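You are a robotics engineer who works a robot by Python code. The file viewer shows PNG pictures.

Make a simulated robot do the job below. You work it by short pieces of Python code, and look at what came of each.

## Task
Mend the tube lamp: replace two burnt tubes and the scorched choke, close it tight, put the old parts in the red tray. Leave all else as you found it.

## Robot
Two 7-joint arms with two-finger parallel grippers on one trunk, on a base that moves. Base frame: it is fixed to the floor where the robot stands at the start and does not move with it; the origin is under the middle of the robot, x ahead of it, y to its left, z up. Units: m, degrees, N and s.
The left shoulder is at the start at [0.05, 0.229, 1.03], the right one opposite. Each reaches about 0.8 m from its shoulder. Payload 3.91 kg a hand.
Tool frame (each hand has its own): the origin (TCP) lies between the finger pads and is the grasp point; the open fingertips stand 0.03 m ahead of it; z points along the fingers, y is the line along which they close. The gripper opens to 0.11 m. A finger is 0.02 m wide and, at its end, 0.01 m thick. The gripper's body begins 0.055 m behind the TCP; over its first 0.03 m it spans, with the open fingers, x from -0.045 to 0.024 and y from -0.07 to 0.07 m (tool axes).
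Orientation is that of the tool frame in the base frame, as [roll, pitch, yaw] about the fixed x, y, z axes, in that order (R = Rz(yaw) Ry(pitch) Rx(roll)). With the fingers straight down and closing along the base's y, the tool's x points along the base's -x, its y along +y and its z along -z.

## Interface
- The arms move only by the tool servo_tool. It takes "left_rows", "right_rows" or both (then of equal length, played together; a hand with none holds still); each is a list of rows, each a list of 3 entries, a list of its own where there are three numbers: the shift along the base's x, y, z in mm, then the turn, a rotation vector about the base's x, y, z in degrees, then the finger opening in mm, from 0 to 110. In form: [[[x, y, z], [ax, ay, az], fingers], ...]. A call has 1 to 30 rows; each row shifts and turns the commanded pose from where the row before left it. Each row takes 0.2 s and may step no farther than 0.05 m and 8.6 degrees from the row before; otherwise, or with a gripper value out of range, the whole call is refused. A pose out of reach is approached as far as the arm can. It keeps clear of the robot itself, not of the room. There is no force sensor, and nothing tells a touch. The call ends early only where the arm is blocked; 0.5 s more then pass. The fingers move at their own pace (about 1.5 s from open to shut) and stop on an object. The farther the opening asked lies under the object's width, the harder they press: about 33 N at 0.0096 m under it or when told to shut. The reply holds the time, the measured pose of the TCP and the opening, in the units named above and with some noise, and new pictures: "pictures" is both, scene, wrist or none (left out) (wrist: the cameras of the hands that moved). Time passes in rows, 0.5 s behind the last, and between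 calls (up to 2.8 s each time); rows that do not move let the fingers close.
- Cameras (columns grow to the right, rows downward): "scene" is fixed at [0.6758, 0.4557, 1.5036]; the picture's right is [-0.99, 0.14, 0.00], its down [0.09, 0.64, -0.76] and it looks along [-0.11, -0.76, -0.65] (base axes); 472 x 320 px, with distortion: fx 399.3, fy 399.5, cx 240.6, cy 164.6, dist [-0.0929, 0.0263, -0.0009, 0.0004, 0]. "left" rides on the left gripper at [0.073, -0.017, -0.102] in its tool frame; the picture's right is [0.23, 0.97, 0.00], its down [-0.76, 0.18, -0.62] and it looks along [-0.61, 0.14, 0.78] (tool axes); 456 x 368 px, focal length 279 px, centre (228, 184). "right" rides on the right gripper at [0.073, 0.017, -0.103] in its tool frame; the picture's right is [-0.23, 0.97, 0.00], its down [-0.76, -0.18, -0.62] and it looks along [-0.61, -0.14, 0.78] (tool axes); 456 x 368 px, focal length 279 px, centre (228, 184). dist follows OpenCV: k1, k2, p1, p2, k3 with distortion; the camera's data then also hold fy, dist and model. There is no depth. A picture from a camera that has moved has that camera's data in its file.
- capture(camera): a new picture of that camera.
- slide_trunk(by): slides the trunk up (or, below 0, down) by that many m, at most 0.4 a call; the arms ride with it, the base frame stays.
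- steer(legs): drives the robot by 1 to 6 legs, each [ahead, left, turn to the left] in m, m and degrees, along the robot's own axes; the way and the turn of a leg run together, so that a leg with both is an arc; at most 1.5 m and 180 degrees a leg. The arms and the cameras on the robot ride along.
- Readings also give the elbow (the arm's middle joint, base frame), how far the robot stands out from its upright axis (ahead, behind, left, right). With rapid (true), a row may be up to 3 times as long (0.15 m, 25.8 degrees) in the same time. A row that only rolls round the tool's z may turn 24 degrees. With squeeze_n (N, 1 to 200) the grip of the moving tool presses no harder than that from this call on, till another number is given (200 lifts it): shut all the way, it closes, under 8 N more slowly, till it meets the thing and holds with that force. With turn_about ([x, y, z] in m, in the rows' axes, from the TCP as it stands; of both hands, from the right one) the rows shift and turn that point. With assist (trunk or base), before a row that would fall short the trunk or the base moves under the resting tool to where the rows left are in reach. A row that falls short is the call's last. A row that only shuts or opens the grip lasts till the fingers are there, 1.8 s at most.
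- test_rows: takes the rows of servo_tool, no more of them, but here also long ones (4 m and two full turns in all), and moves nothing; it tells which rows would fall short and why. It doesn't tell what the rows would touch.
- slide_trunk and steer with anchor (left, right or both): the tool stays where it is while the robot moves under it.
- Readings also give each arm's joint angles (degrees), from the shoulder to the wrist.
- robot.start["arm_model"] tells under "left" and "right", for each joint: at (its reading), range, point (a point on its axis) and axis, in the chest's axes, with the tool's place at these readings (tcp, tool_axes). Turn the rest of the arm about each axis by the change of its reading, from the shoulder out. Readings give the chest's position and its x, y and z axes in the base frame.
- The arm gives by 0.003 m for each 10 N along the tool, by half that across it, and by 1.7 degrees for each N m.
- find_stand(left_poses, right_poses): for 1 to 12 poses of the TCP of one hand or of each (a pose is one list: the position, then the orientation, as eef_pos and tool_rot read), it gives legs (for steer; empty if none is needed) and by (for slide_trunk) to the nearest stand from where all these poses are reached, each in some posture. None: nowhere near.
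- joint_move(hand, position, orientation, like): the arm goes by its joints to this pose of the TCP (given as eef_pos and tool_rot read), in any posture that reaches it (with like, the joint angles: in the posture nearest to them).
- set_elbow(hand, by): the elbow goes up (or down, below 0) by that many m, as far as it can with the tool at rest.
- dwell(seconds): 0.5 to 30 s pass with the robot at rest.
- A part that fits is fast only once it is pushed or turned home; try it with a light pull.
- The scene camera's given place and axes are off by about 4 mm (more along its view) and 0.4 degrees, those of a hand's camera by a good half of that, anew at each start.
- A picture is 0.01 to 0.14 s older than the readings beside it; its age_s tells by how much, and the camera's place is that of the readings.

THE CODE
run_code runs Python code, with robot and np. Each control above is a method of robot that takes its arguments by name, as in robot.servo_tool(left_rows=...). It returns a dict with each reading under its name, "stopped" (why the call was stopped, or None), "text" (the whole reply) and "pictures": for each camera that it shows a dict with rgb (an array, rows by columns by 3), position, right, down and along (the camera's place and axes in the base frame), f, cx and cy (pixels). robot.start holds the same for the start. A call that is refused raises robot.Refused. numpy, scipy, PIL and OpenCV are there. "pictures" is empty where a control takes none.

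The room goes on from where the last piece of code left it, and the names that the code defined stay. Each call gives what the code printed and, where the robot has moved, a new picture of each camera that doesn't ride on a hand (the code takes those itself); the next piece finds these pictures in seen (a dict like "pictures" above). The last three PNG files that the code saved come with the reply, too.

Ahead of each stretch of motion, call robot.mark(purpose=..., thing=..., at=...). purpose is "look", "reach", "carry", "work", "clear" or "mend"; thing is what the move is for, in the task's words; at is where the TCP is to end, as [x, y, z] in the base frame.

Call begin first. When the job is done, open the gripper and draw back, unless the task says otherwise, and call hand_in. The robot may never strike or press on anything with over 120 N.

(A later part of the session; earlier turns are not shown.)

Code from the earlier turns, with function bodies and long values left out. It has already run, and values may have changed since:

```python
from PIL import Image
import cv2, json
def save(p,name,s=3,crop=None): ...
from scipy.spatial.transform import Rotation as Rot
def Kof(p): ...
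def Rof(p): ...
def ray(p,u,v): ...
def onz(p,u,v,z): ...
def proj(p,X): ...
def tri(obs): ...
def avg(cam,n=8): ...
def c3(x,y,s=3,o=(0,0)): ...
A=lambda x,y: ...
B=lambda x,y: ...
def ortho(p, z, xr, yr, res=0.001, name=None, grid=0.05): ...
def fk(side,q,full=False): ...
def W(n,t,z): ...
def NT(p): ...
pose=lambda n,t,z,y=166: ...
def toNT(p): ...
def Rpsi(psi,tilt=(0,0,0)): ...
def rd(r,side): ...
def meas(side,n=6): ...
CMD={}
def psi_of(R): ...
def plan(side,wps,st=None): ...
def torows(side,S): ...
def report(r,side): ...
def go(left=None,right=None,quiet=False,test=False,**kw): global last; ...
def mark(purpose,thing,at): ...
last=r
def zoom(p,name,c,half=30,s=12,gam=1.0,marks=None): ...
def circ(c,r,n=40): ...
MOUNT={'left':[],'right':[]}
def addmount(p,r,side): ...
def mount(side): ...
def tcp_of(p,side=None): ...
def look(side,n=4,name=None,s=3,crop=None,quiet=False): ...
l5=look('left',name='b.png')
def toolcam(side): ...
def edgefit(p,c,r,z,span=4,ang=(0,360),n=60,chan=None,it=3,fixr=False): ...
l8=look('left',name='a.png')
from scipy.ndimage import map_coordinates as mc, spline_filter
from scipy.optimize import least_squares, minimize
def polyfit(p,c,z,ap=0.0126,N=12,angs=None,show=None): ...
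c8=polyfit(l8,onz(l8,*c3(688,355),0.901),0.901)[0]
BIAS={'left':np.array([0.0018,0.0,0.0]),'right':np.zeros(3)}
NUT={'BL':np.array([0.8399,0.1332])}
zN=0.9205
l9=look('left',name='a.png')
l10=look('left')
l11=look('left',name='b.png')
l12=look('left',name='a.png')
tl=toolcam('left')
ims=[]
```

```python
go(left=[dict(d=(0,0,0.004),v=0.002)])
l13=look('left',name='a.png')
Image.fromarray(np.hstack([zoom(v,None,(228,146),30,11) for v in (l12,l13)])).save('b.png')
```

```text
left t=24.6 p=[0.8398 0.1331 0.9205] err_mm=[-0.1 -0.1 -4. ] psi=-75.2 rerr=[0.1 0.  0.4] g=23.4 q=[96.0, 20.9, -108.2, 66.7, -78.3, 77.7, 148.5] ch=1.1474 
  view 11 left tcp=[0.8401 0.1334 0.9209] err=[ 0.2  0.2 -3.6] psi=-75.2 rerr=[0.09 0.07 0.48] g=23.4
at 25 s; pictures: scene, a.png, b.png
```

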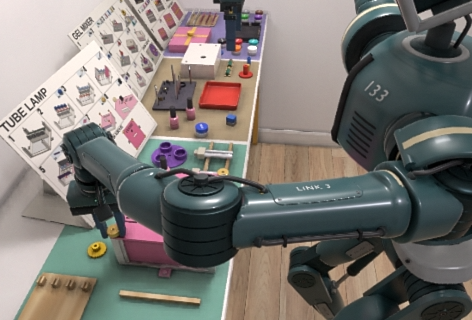

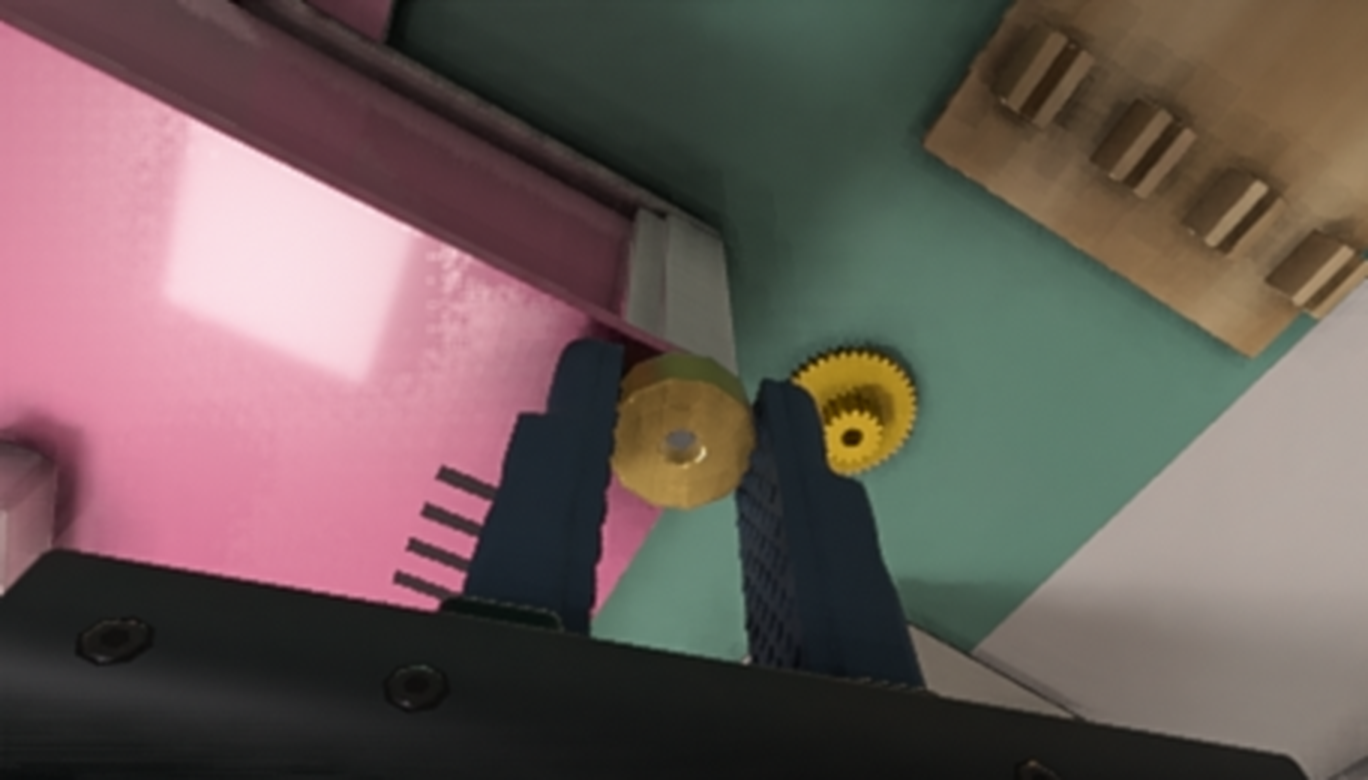

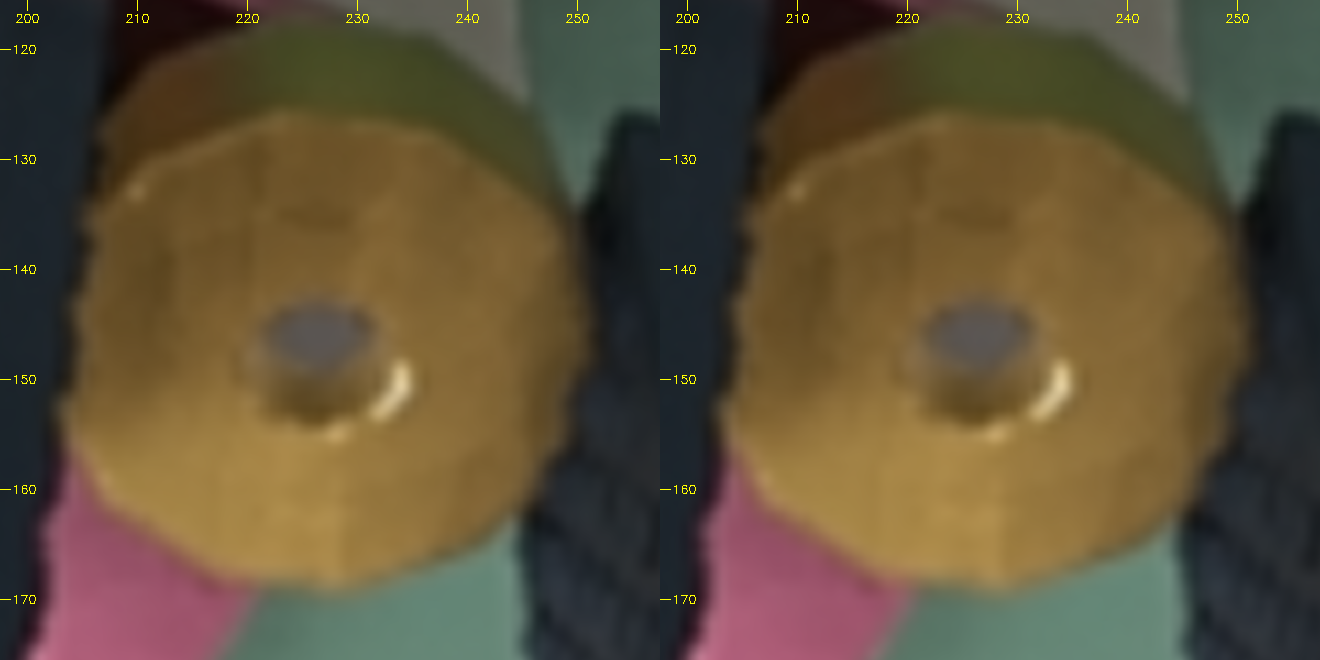

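```python
go(left=[dict(turn=15,av=7.5,d=(0,0,-0.002))])
l14=look('left',name='a.png')
Image.fromarray(np.hstack([zoom(v,None,(228,146),30,11) for v in (l13,l14)])).save('b.png')
t=dict(tl);t['rgb']=l14['rgb']
print(polyfit(t,(0.001,0),0.019,angs=np.r_[-60:60:3,120:240:3]))
print(last['text'])
```

```text
left t=25.4 p=[0.8399 0.1333 0.9206] err_mm=[ 0.   0.1 -1.9] psi=-60.3 rerr=[-0.1 -0.   0.3] g=23.4 q=[97.6, 20.5, -110.9, 66.7, -76.0, 76.4, 163.0] ch=1.1451 
  view 12 left tcp=[0.8402 0.1329 0.9209] err=[ 0.3 -0.3 -1.6] psi=-60.3 rerr=[0.   0.03 0.36] g=23.4
(array([ 0.0011, -0.0003,  0.019 ]), np.float64(0.012519085573790108), np.float64(-4.623586124990489))
time_s: 25.4
left_eef_pos: [0.8472, -0.0739, 0.9206]
left_tool_rot: [-180.0, 0.1, 105.7]
left_grip_width: 0.0234
left_joint angles: [97.6, 20.5, -110.9, 66.7, -76.0, 76.4, 163.0]
left_elbow: [0.672, 0.1592, 1.1764]
right_eef_pos: [0.5595, -0.4417, 1.1435]
right_tool_rot: [180.0, 0.0, 166.0]
right_grip_width: 0.1098
right_joint angles: [-17.1, 130.8, 33.0, 109.1, -50.2, 86.2, -144.2]
right_elbow: [0.2739, -0.5401, 1.3383]
left joints allow a turn about the tool's z of: [330.0, -10.0]
trunk travel left (down, up): [-0.365, 0.138]
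robot x, y, heading: [0.2607, -0.0628, -14.1]
stands out: [0.633, 0.295, 0.393, 0.532]
chest position: [0.2616, -0.0646, 1.1451]
chest axes: [[0.9703, -0.242, -0.0006], [0.242, 0.9703, 0.0], [0.0006, -0.0002, 1.0]]
at 25 s; pictures: scene, a.png, b.png
```

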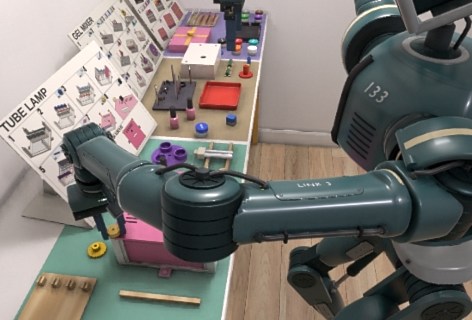

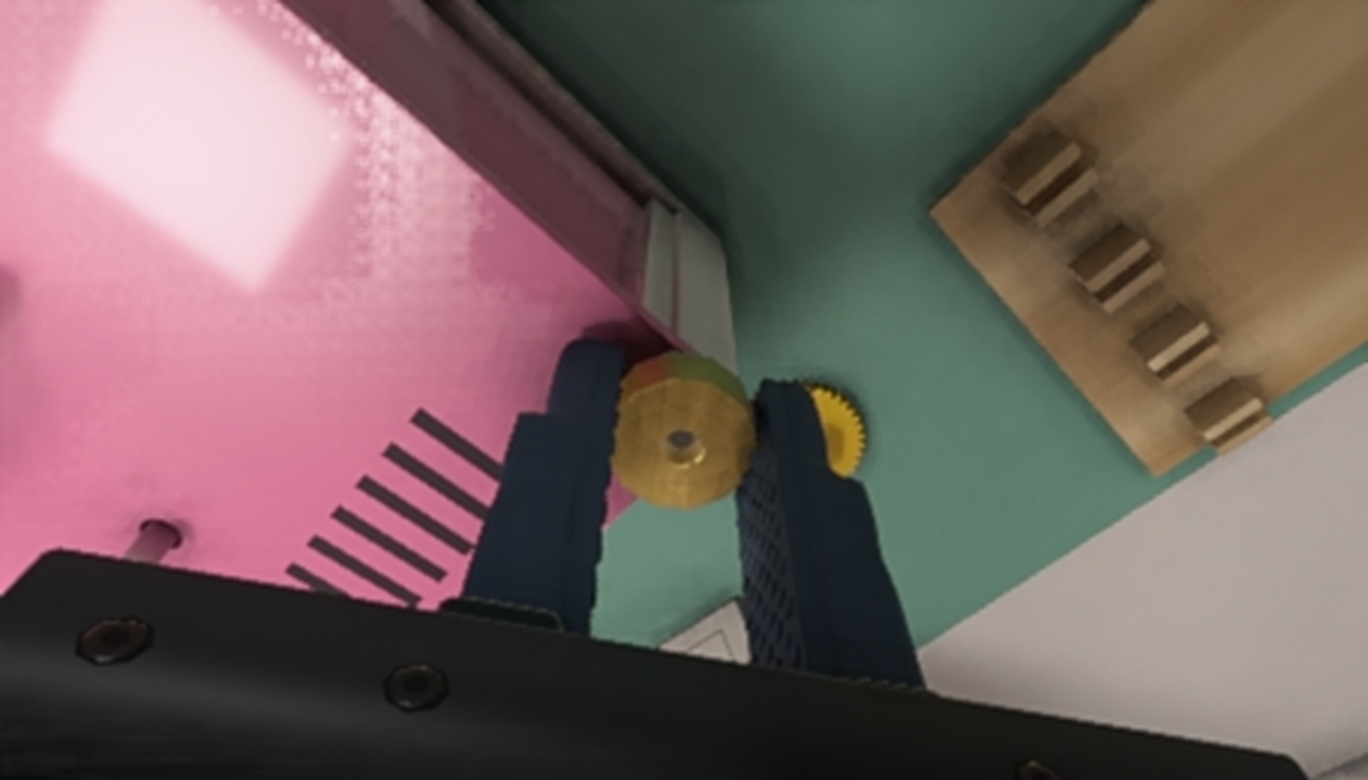

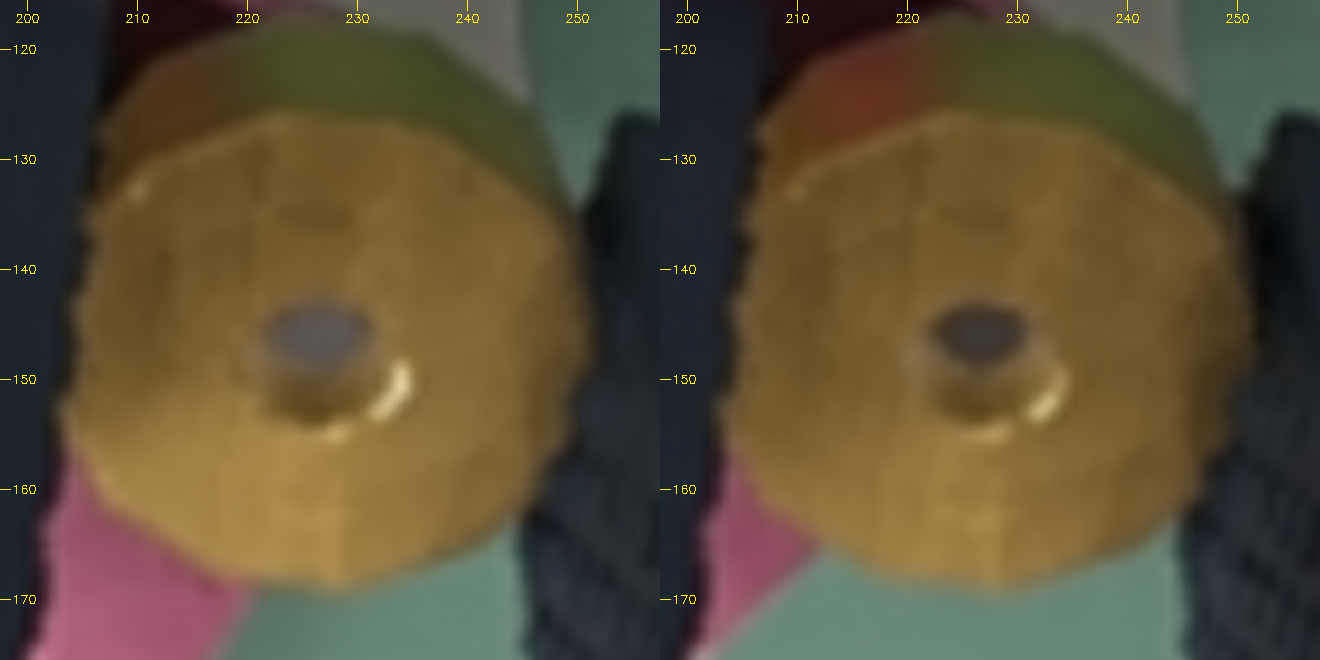

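```python
go(left=[dict(d=(0,0,-0.0015),g=34,gnow=1),dict(turn=-315,av=23.5),dict(g=0,gnow=1)],quiet=True)
l15=look('left')
go(left=[dict(d=(0,0,0.003),turn=6),dict(turn=149,av=23.5)]); l16=look('left')
go(left=[dict(turn=160,av=23.5)]); l17=look('left',name='a.png')
Image.fromarray(np.hstack([zoom(v,None,(228,146),25,9) for v in (l15,l16,l17)])).save('b.png')
```

```text
view 13 left tcp=[0.8387 0.1344 0.9194] err=[-1.2  1.2 -1.6] psi=-15.5 rerr=[ 0.14 -0.11  0.1 ] g=23.1
left t=31.6 p=[0.8423 0.1329 0.9214] err_mm=[ 2.4 -0.3 -2.6] psi=139.6 rerr=[-0.1 -0.   0.2] g=23.1 q=[93.7, 21.7, -103.0, 66.8, -82.2, 80.6, 3.6] ch=1.1428 
  view 14 left tcp=[0.8429 0.1352 0.9196] err=[ 3.   2.  -4.4] psi=139.6 rerr=[-0.12 -0.06  0.21] g=23.1
left t=33.4 p=[0.8405 0.1345 0.9214] err_mm=[ 0.6  1.3 -2.6] psi=-60.3 rerr=[0.2 0.1 0.3] g=23.1 q=[96.9, 20.8, -109.3, 66.8, -77.3, 77.4, 163.3] ch=1.1446 
  view 15 left tcp=[0.8396 0.1333 0.9217] err=[-0.3  0.1 -2.3] psi=-60.3 rerr=[0.21 0.14 0.37] g=23.1
at 33 s; pictures: scene, a.png, b.png
```

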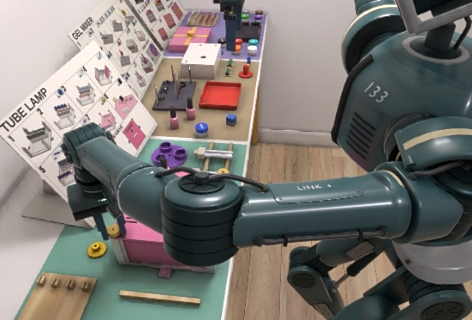

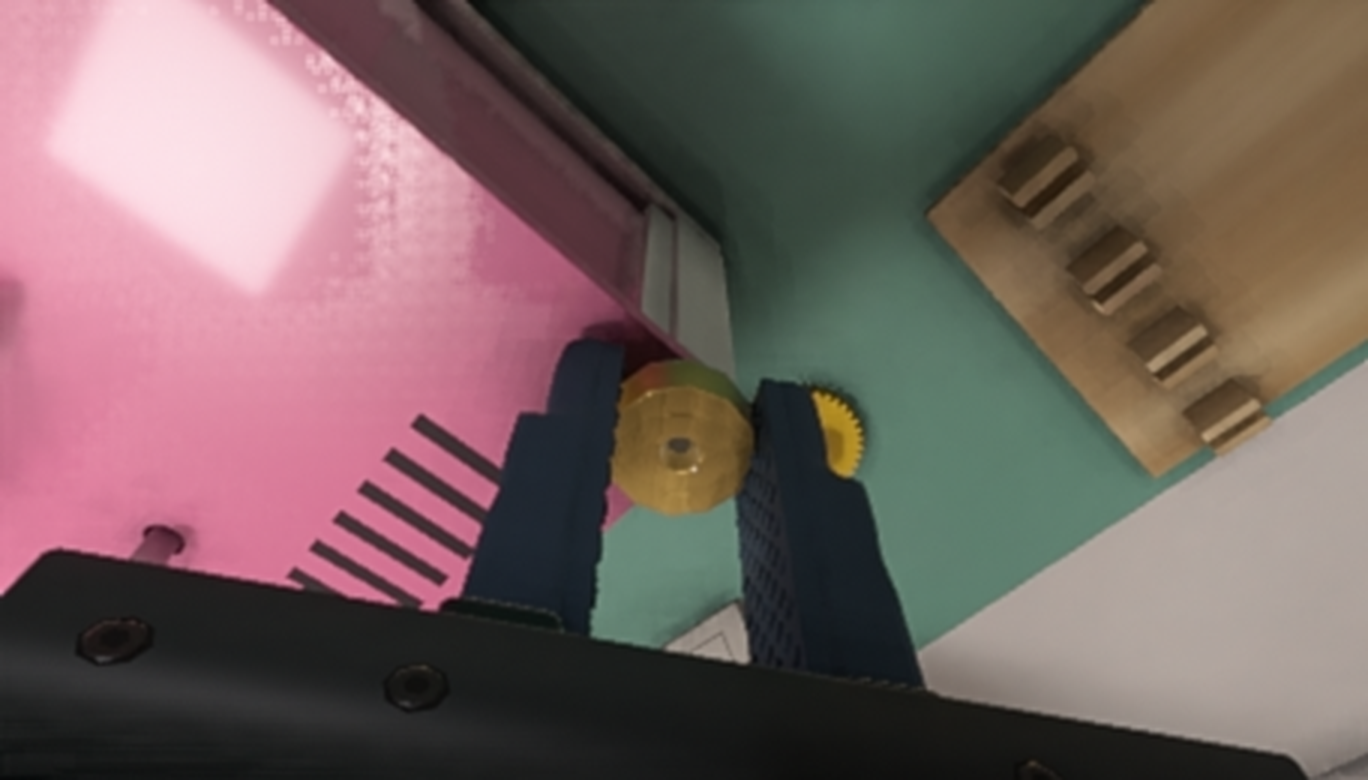

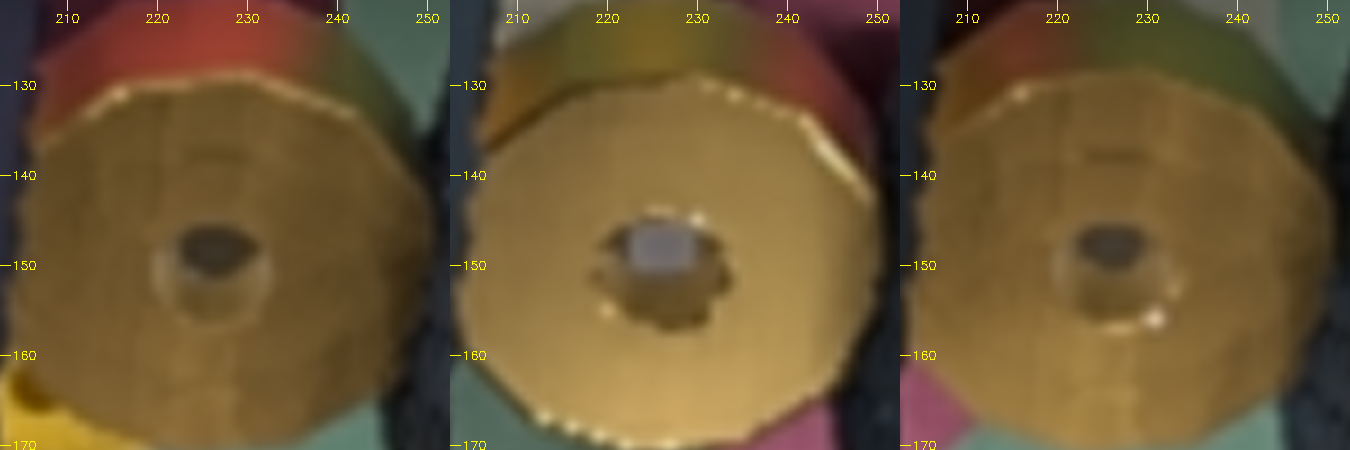

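```python
go(left=[dict(d=(0,0,-0.0022),g=34,gnow=1),dict(turn=-315,av=23.5),dict(g=0,gnow=1)],quiet=True)
l18=look('left')
go(left=[dict(d=(0,0,0.004),turn=6),dict(turn=149,av=23.5)]); l19=look('left')
if l19['tcp'][2]<CMD['left']['p'][2]-0.0015:
    go(left=[dict(turn=160,av=23.5)])
l20=look('left',name='a.png')
Image.fromarray(np.hstack([zoom(v,None,(228,146),25,9) for v in (l18,l19,l20)])).save('b.png')
```

```text
view 16 left tcp=[0.8398 0.134  0.9192] err=[-0.1  0.8 -2.6] psi=-15.8 rerr=[ 0.29 -0.11 -0.13] g=23.1
left t=39.4 p=[0.8421 0.1329 0.9215] err_mm=[ 2.2 -0.3 -4.3] psi=139.5 rerr=[-0.2  0.1  0.1] g=23.1 q=[93.4, 21.7, -102.9, 66.7, -82.4, 80.4, 3.6] ch=1.146 
  view 17 left tcp=[0.8421 0.1338 0.9214] err=[ 2.2  0.6 -4.4] psi=139.5 rerr=[-0.14 -0.06  0.15] g=23.1
left t=41.2 p=[0.84   0.1348 0.9209] err_mm=[ 0.1  1.6 -4.9] psi=-60.3 rerr=[ 0.  -0.1  0.3] g=23.1 q=[96.6, 20.9, -109.1, 67.1, -77.8, 77.2, 163.5] ch=1.1475 
  view 18 left tcp=[0.8401 0.1346 0.9222] err=[ 0.2  1.4 -3.6] psi=-60.3 rerr=[ 0.2  -0.03  0.33] g=23.1
at 41 s; pictures: scene, a.png, b.png
```

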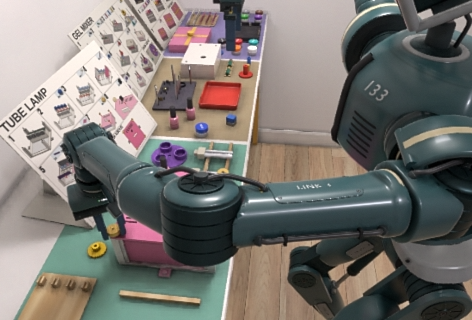

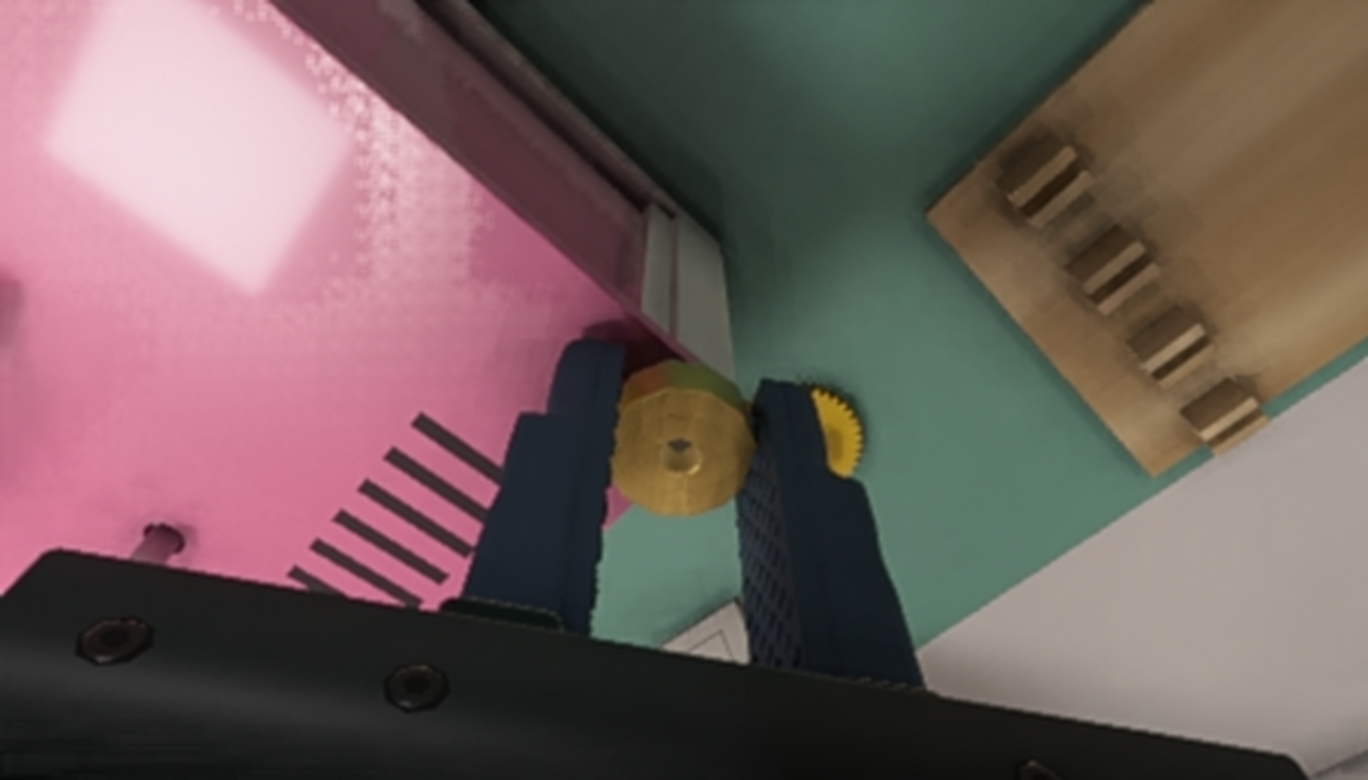

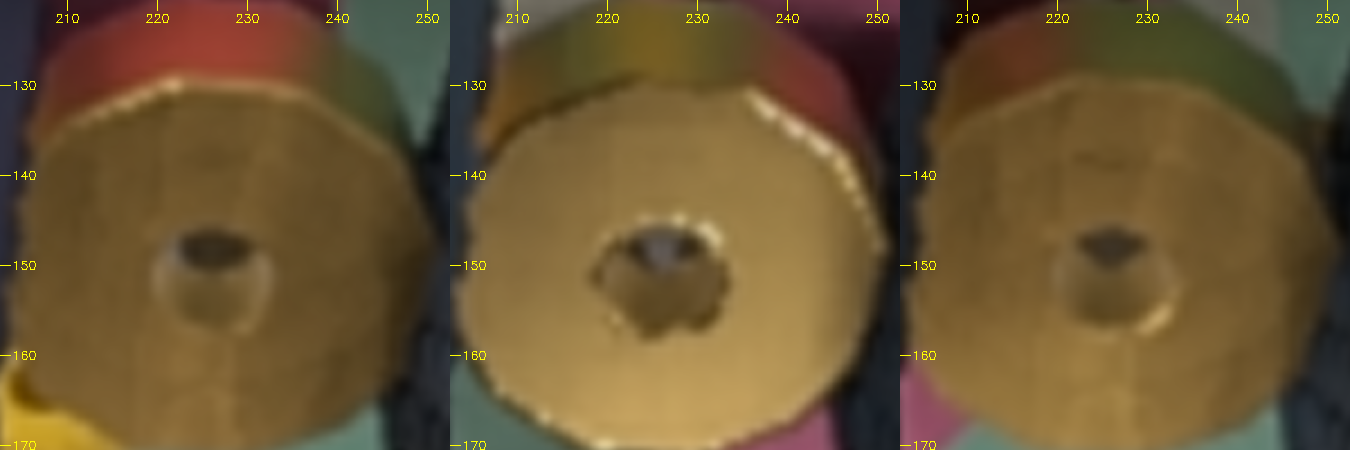

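```python
def gray(p): return cv2.cvtColor(np.clip(p['rgb'],0,255).astype(np.uint8),cv2.COLOR_RGB2GRAY)
def relshift(a,b,box,z):
    m=np.zeros((368,456),np.uint8); m[box[1]:box[3],box[0]:box[2]]=255
    p0=cv2.goodFeaturesToTrack(gray(a),60,0.08,3,mask=m)
    p1,st,_=cv2.calcOpticalFlowPyrLK(gray(a),gray(b),p0,None,winSize=(9,9),maxLevel=1)
    p0=p0[st[:,0]==1,0];p1=p1[st[:,0]==1,0]
    X=np.array([onz(a,*u,z) for u in p0])
    def res(x):
        q=dict(a);q['position']=a['position']+x[:3]*1e-3
        Rr=Rot.from_rotvec([0,0,np.radians(x[3])]).as_matrix()
        for k in ['right','down','along']: q[k]=Rr@a[k]
        return (proj(q,X)-p1).ravel()
    s=least_squares(res,np.zeros(4),loss='cauchy',f_scale=0.3); return s.x.round(2),len(p0),np.median(np.abs(s.fun)).round(2)
print(relshift(l10,l15,(0,65,160,135),0.887),relshift(l10,l18,(0,65,160,135),0.887))
print(relshift(l14,l17,(30,130,160,195),0.887),relshift(l14,l20,(30,130,160,195),0.887))
print(relshift(l16,l19,(280,20,456,160),0.887))
for v in (l10,l15,l18,l14,l17,l20):
    t=dict(tl);t['rgb']=v['rgb']; c,ap,ph=polyfit(t,(0.0,0),0.019,angs=np.r_[-60:60:3,120:240:3]); print(c,round(ap,5),round(ph,1),proj(t,c))
```

```text
(array([-0.27, -0.2 ,  0.06,  0.14]), 33, np.float64(0.08)) (array([-0.25, -0.08,  0.14,  0.04]), 33, np.float64(0.09))
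(array([-0.68,  1.74,  1.06, -0.11]), 17, np.float64(0.12)) (array([-0.49,  1.53,  1.13, -0.14]), 17, np.float64(0.14))
(array([0.13, 0.  , 0.6 , 0.06]), 37, np.float64(0.04))
[ 0.0004 -0.0003  0.019 ] 0.01252 -0.7 [[226.3064 149.7367]]
[-0.0003 -0.0003  0.019 ] 0.01262 10.3 [[226.0387 150.8329]]
[-0.0006 -0.0002  0.019 ] 0.01263 -5.0 [[226.1596 151.4588]]
[ 0.0011 -0.0003  0.019 ] 0.01252 -4.6 [[226.6047 148.6472]]
[-0.0003 -0.0002  0.019 ] 0.01259 9.8 [[226.1939 150.8591]]
[-0.0006 -0.0002  0.019 ] 0.01263 -6.8 [[226.0878 151.4415]]
at 41 s; pictures: none, as the robot has not moved
```

```python
turned=945
def unstroke(side,turned,a=320,z0=zN,lift=0.004):
    c=CMD[side]; z=z0+turned/360*0.001+0.0005
    go(**{side:[dict(d=(0,0,z-c['p'][2]),g=34,gnow=1),dict(turn=-a,av=23.5),dict(g=0,gnow=1)]},quiet=True)
    v0=look(side,quiet=True)
    go(**{side:[dict(d=(0,0,lift),turn=6),dict(turn=a-6,av=23.5)]},quiet=True)
    v1=look(side)
    return turned+a,v0,v1
turned,va,vb=unstroke('left',turned); print(turned,va['tcp'])
save(vb,'a.png',3,(0,0,456,260))
Image.fromarray(np.hstack([zoom(v,None,(228,146),25,9) for v in (l20,va,vb)])).save('b.png')
print(relshift(l14,vb,(30,130,160,195),0.887))
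```

```text
view 20 left tcp=[0.8395 0.1341 0.9246] err=[-0.4  0.9 -3. ] psi=-60.7 rerr=[ 0.08 -0.05 -0.01] g=23.1
1265 [0.8399 0.1345 0.922 ]
(array([ 0.15,  1.38,  2.61, -0.68]), 17, np.float64(0.09))
at 49 s; pictures: scene, a.png, b.png
```

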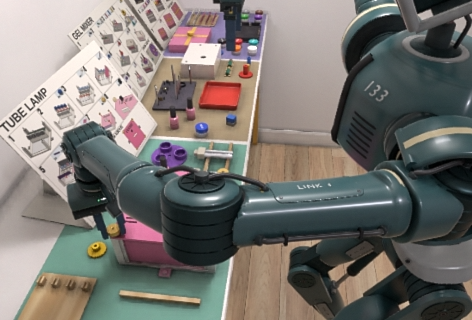

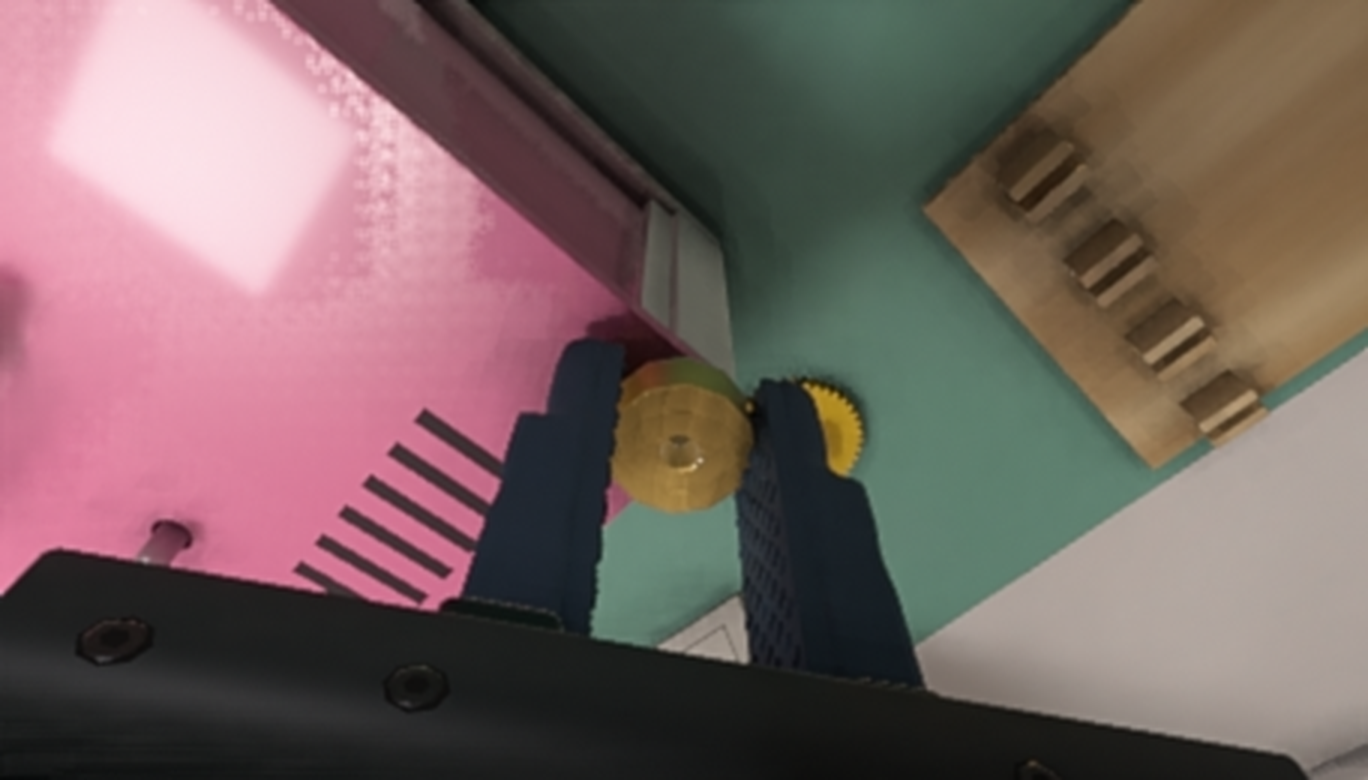

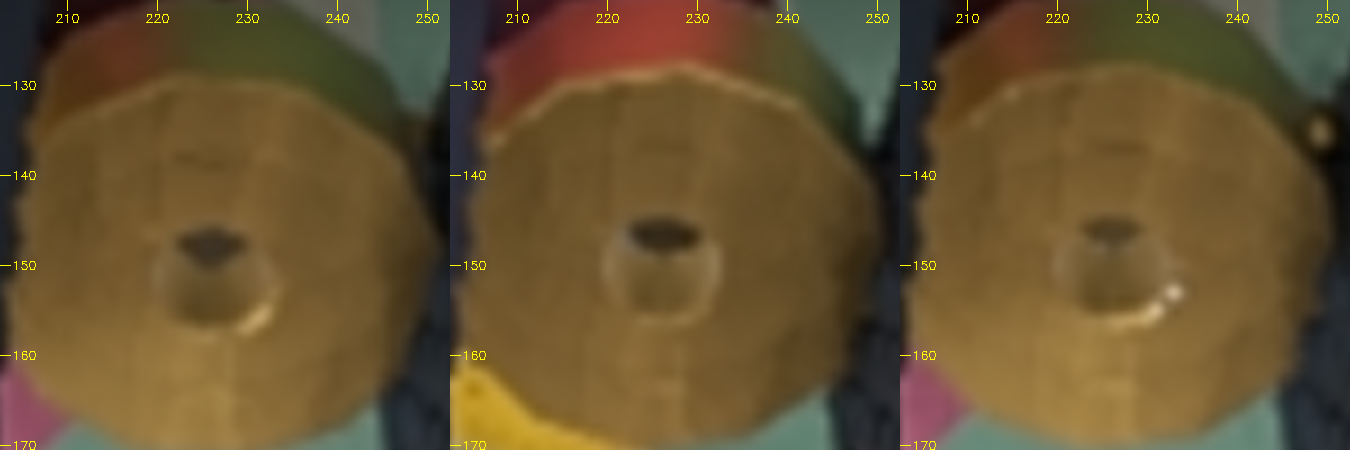

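```python
for k in range(2):
    turned,va,vb=unstroke('left',turned); print(turned,va['tcp'],relshift(l14,vb,(30,130,160,195),0.887))
    if vb['tcp'][2]>CMD['left']['p'][2]-0.0018: break
save(vb,'a.png',3,(0,0,456,260))
Image.fromarray(np.hstack([zoom(v,None,(228,146),25,9) for v in (va,vb)])).save('b.png')
```

```text
view 22 left tcp=[0.8391 0.1346 0.9291] err=[-0.8  1.4  0.6] psi=-60.4 rerr=[ 0.21 -0.09  0.3 ] g=23.1
1585 [0.8391 0.1347 0.9243] (array([ 3.21, -3.14, -2.95, -0.27]), 17, np.float64(3.73))
at 56 s; pictures: scene, a.png, b.png
```

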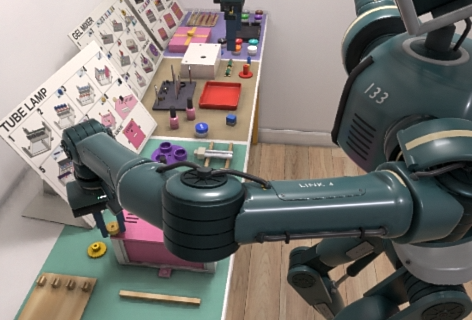

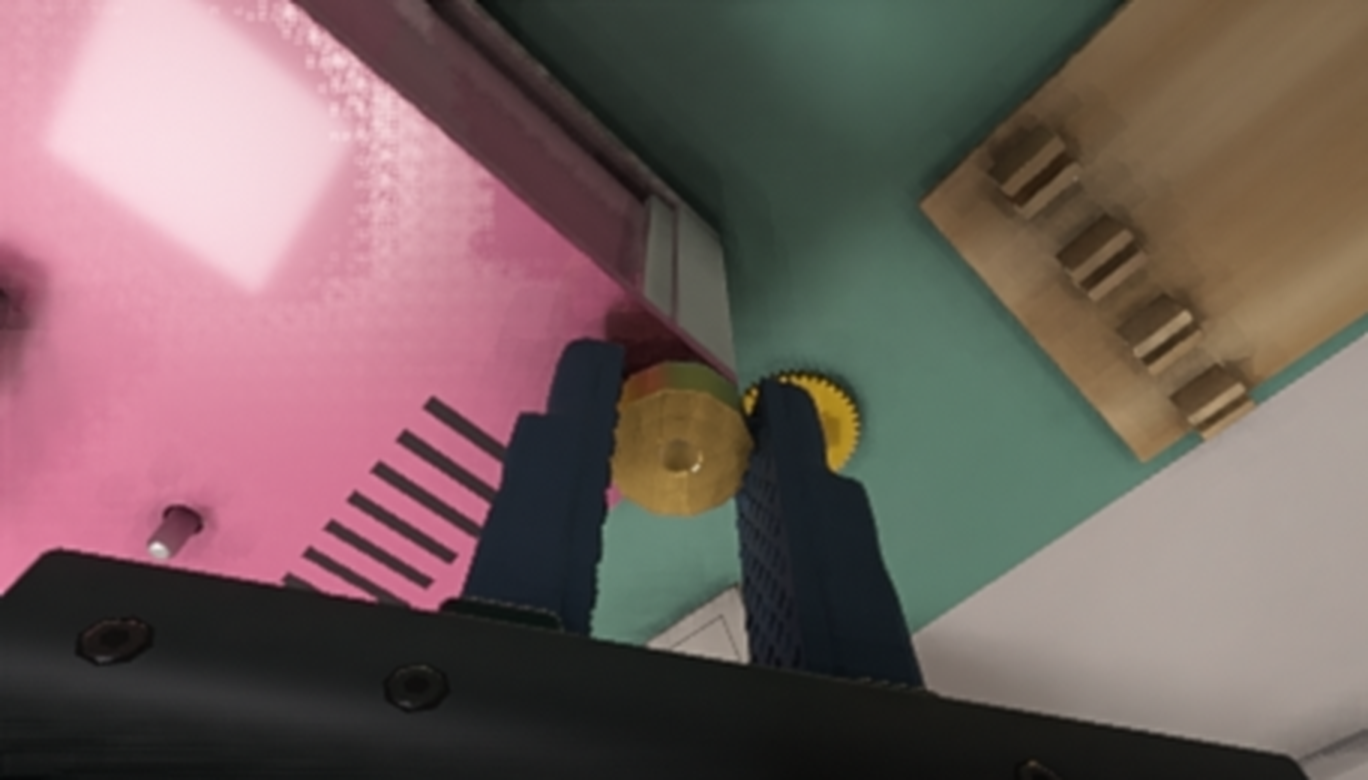

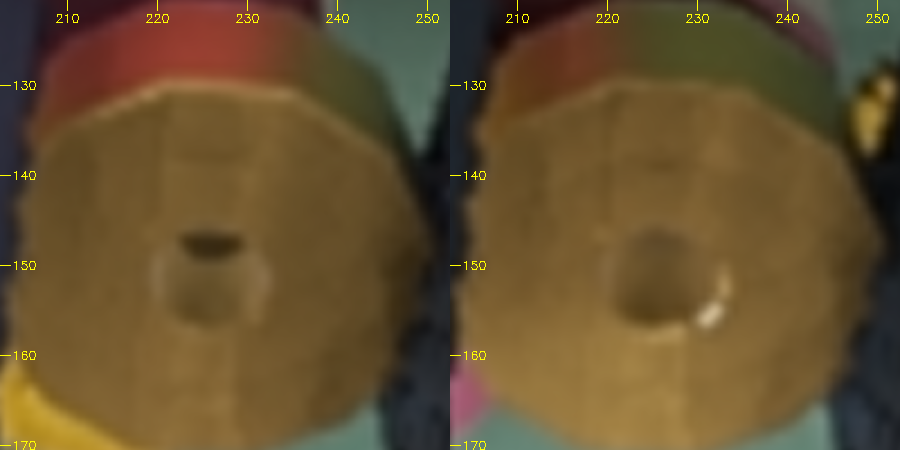

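```python
PARK={'BL':np.array([0.860,0.235]),'FL':np.array([0.860,0.285])}
mark('carry','rear left nut',(*PARK['BL'],0.831))
wp=[dict(d=(0,0,0.018),v=0.007),dict(p=(0.845,0.165,0.958),turn=-24,soft=1),dict(p=(0.858,0.235,0.93),turn=-48,soft=1),dict(p=(*PARK['BL'],0.845),turn=-47.4,v=0.02),dict(p=(*PARK['BL'],0.836),v=0.005)]
go(left=wp)
v=look('left',name='a.png')
```

```text
left t=60.8 p=[0.86   0.2354 0.8346] err_mm=[-0.   0.4 -1.4] psi=-179.6 rerr=[-0.   0.1  0.4] g=23.1 q=[84.4, 27.7, -105.9, 57.0, -83.9, 72.0, 29.5] ch=1.1497 
  view 23 left tcp=[0.8591 0.2358 0.8351] err=[-0.9  0.8 -0.9] psi=-179.6 rerr=[-0.02  0.16  0.44] g=23.1
at 61 s; pictures: scene, a.png
```

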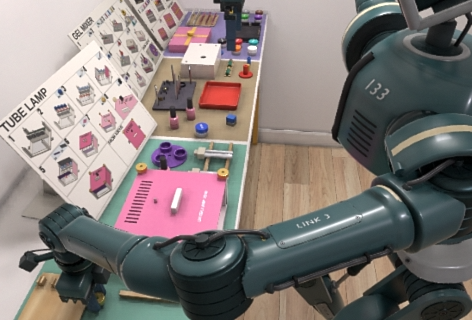

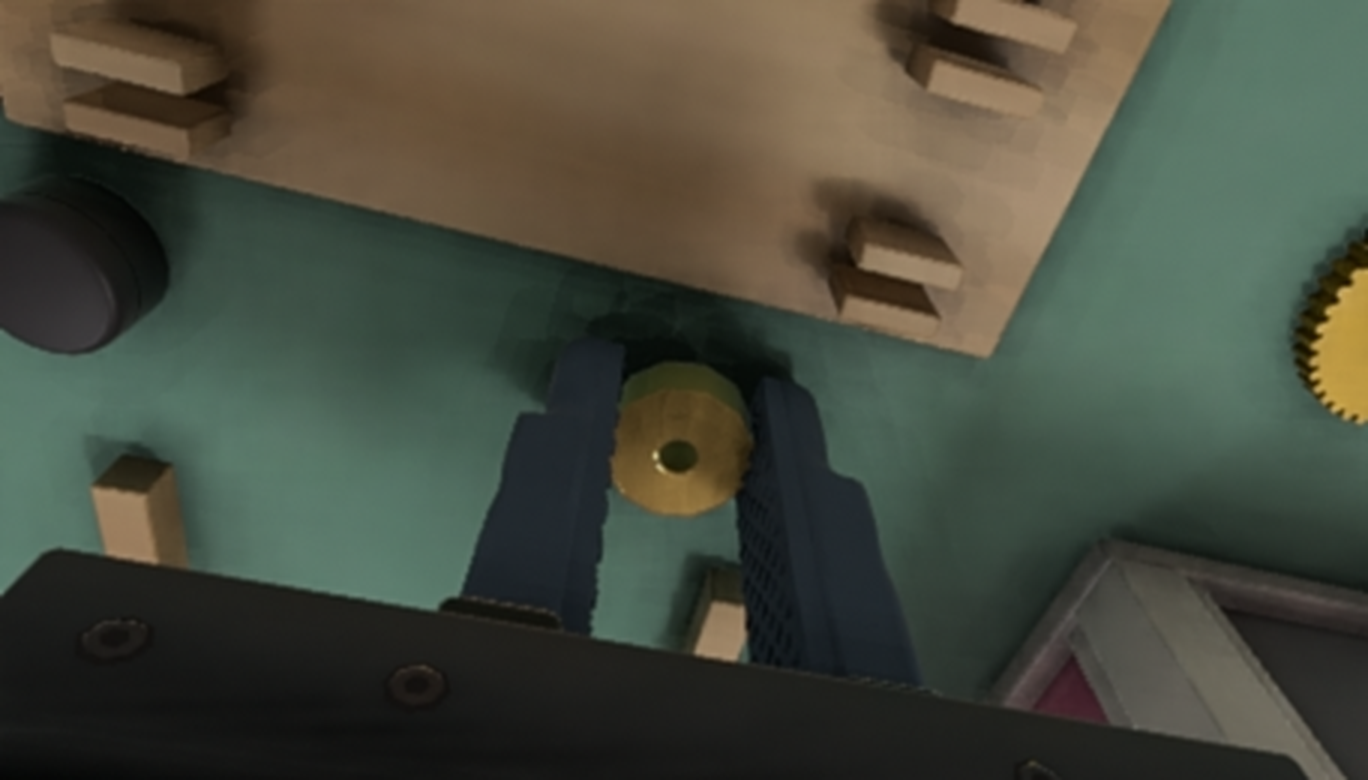

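```python
go(left=[dict(p=(*PARK['BL'],0.8290),v=0.003)])
v2=look('left',name='a.png')
print(relshift(v,v2,(0,0,400,130),0.803))
```

```text
left t=61.5 p=[0.859  0.2349 0.829 ] err_mm=[-1.  -0.1  0. ] psi=179.9 rerr=[-0.1  0.  -0. ] g=23.1 q=[83.9, 27.4, -105.9, 56.4, -84.0, 71.5, 28.7] ch=1.1498 
  view 24 left tcp=[0.8588 0.2362 0.831 ] err=[-1.2  1.2  2. ] psi=180.0 rerr=[0.01 0.14 0.  ] g=23.1
(array([ 0.14, -0.2 , -4.53, -0.48]), 35, np.float64(0.24))
at 62 s; pictures: scene, a.png
```

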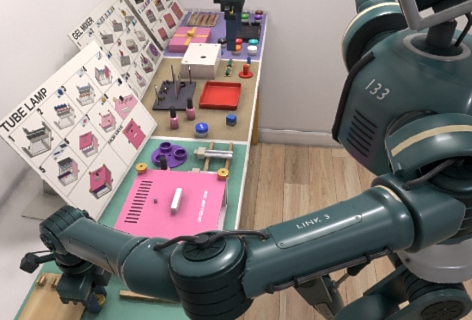

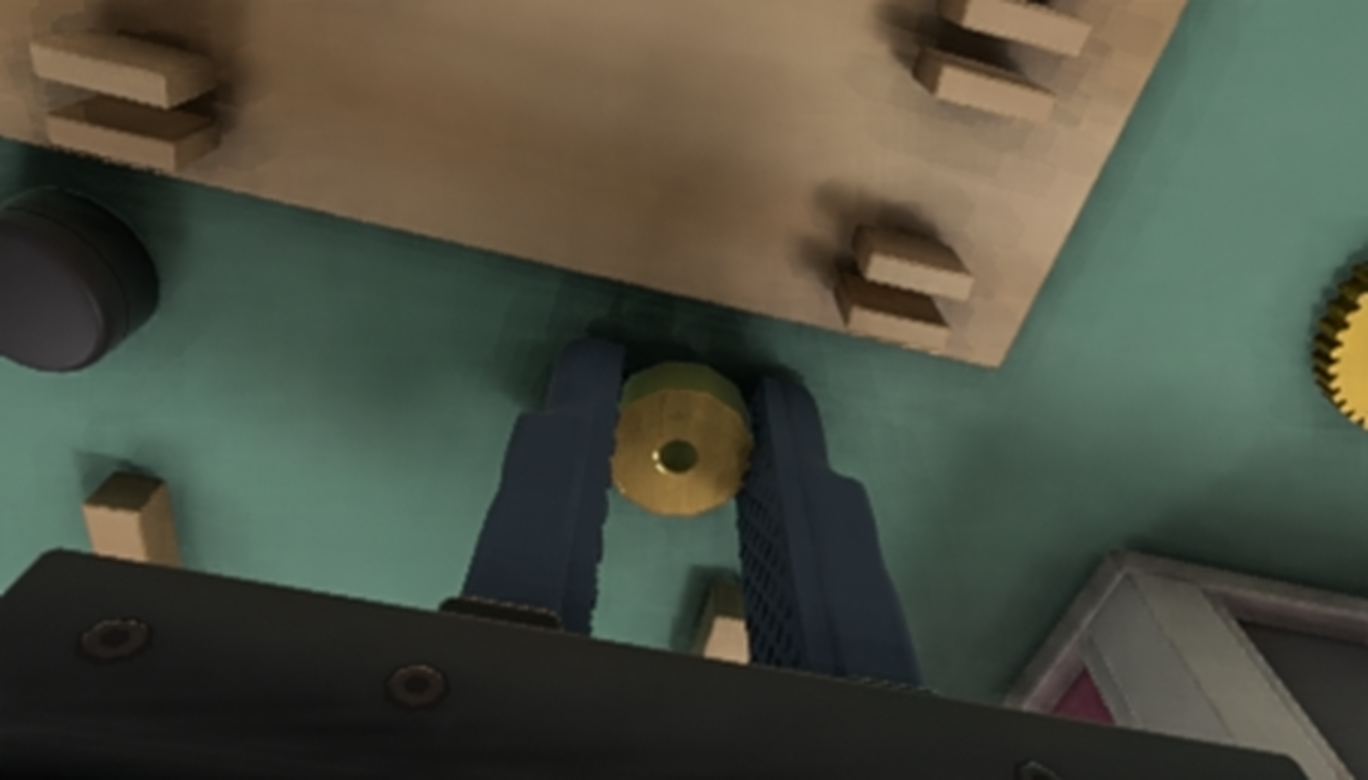

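```python
PARKV={'BL':v2}
mark('clear','rear left nut',(0.86,0.235,0.87))
go(left=[dict(d=(0,0,0.0015),g=38,gnow=1),dict(n=1)],quiet=True)
vv=look('left',quiet=True); PARKV['BL_open']=vv
NUT['FL']=np.array([0.650,0.1340])
mark('reach','front left nut',(*NUT['FL'],zN))
wp=[dict(d=(0,0,0.035),v=0.018,soft=1),dict(p=(0.82,0.215,0.95),turn=-54,av=18,g=42,soft=1),dict(p=(0.70,0.15,0.975),turn=-108,av=18,soft=1),dict(p=(*NUT['FL'],0.952),turn=-63,av=16)]
go(left=wp,rapid=True)
v=look('left',name='a.png')
print(polyfit(v,NUT['FL'],0.901,show='b.png'))
```

```text
left t=65.7 p=[0.6495 0.1327 0.9505] err_mm=[-0.5 -1.3 -1.5] psi=-45.0 rerr=[-0.1 -0.1  0. ] g=42.6 q=[96.2, 41.6, -98.8, 119.1, -88.2, 83.5, -148.0] ch=1.1504 
  view 26 left tcp=[0.6482 0.1342 0.9518] err=[-1.8  0.2 -0.2] psi=-45.2 rerr=[-0.06 -0.02 -0.13] g=42.6
(array([0.6493, 0.1349, 0.901 ]), np.float64(0.012536798079902722), np.float64(14.030575937052731))
at 66 s; pictures: scene, a.png, b.png
```

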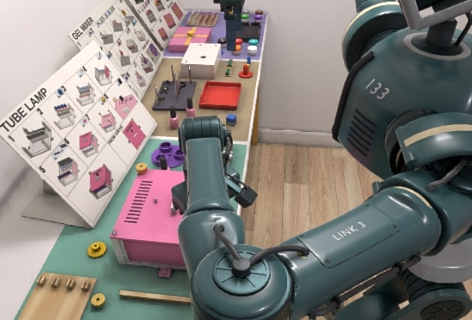

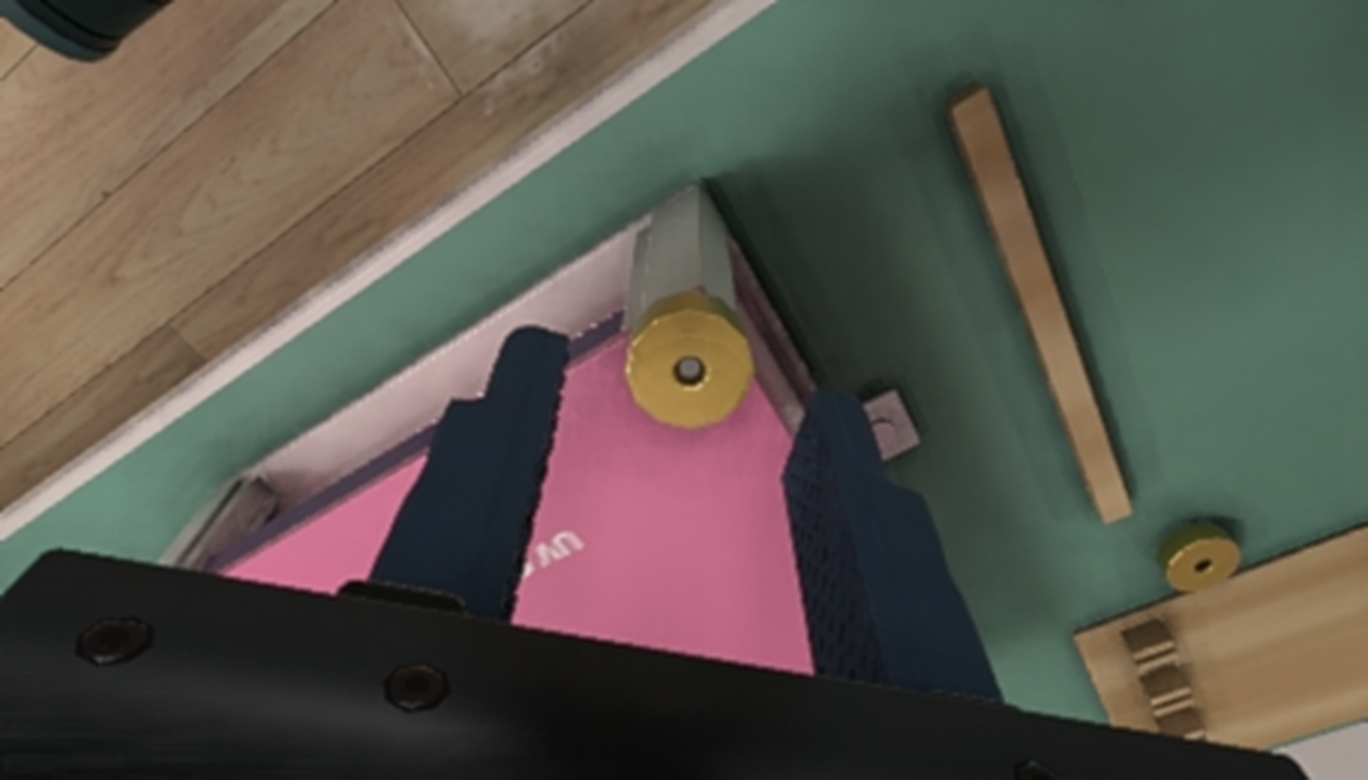

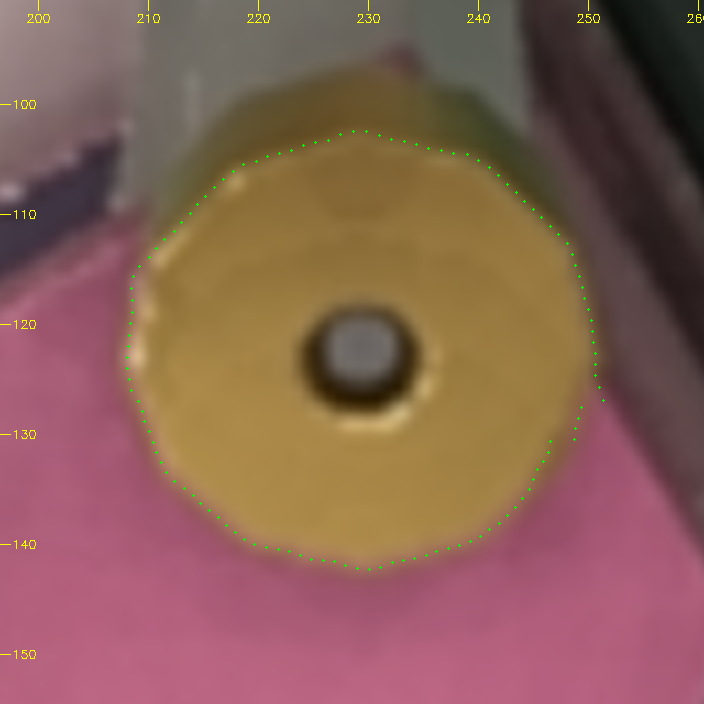

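```python
def nut_rel(v,guess,z=0.901,show=None):
    c,ap,ph=polyfit(v,guess,z,show=show); return c[:2]-v['tcp'][:2],ap,ph
def unscrew(side,name,a=300):
    xy=NUT[name]
    go(**{side:[dict(p=(*xy,0.933),g=36,v=0.012),dict(p=(*xy,zN),v=0.007),dict(g=0,gnow=1)]},quiet=True)
    v0=look(side); SEAT[name]=v0
    mark('work',NAMES[name],(*xy,zN+0.004))
    go(**{side:[dict(turn=12,av=6),dict(turn=a-12,av=23.5)]})
    tot=a
    for k in range(5):
        z=zN+tot/360*0.001+0.0005; lift=0.004 if k>=2 else 0
        w=[dict(d=(0,0,z-CMD[side]['p'][2]),g=34,gnow=1),dict(turn=-a,av=23.5),dict(g=0,gnow=1)]
        w+=[dict(d=(0,0,lift),turn=6),dict(turn=a-6,av=23.5)] if lift else [dict(turn=a,av=23.5)]
        go(**{side:w},quiet=True); tot+=a
        v=look(side); print('   ',tot,last[side+'_joint angles'][6],rd(last,side)[0])
        if lift and (v['tcp'][2]+rd(last,side)[0][2])/2>CMD[side]['p'][2]-0.0015: break
    return v,tot
SEAT={'BL':l10}; NAMES=dict(BL='rear left nut',FL='front left nut',BR='rear right nut',FR='front right nut')
NUT['FL']=CMD['left']['p'][:2]+nut_rel(v,NUT['FL'])[0]; print(NUT['FL'])
v,tot=unscrew('left','FL')
save(v,'a.png',3,(0,0,456,260)); zoom(v,'b.png',(228,146),30,11);
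```

```text
[0.651  0.1347]
  view 27 left tcp=[0.6503 0.1346 0.9208] err=[-0.8 -0.1  0.3] psi=-45.1 rerr=[-0.07 -0.15 -0.09] g=24.9
left t=71.0 p=[0.6509 0.1366 0.9209] err_mm=[-0.2  1.9  0.4] psi=-104.9 rerr=[-0.  -0.1  0.1] g=24.9 q=[89.9, 41.6, -97.6, 118.1, -93.6, 83.3, 151.9] ch=1.1497 
  view 28 left tcp=[0.6502 0.1355 0.9217] err=[-0.9  0.8 -0.1] psi=-104.7 rerr=[ 0.22 -0.02  0.37] g=23.2
    600 152.3 [0.6513 0.1348 0.9224]
  view 29 left tcp=[0.6504 0.1349 0.9229] err=[-0.7  0.2  0.2] psi=-104.5 rerr=[ 0.28 -0.04  0.57] g=24.4
    900 152.4 [0.6514 0.135  0.9229]
  view 30 left tcp=[0.6503 0.1345 0.9234] err=[-0.8 -0.2 -4.1] psi=-104.9 rerr=[ 0.18 -0.06  0.14] g=24.4
    1200 152.2 [0.6525 0.1334 0.9234]
  view 31 left tcp=[0.6501 0.1344 0.9271] err=[-0.9 -0.3 -1.3] psi=-104.8 rerr=[-0.05 -0.07  0.27] g=23.2
    1500 152.2 [0.6514 0.1343 0.9265]
  view 32 left tcp=[0.6507 0.1347 0.9281] err=[-0.4 -0.  -1.1] psi=-105.0 rerr=[ 0.11 -0.07  0.09] g=24.6
    1800 152.1 [0.6502 0.1342 0.9282]
at 106 s; pictures: scene, a.png, b.png
```

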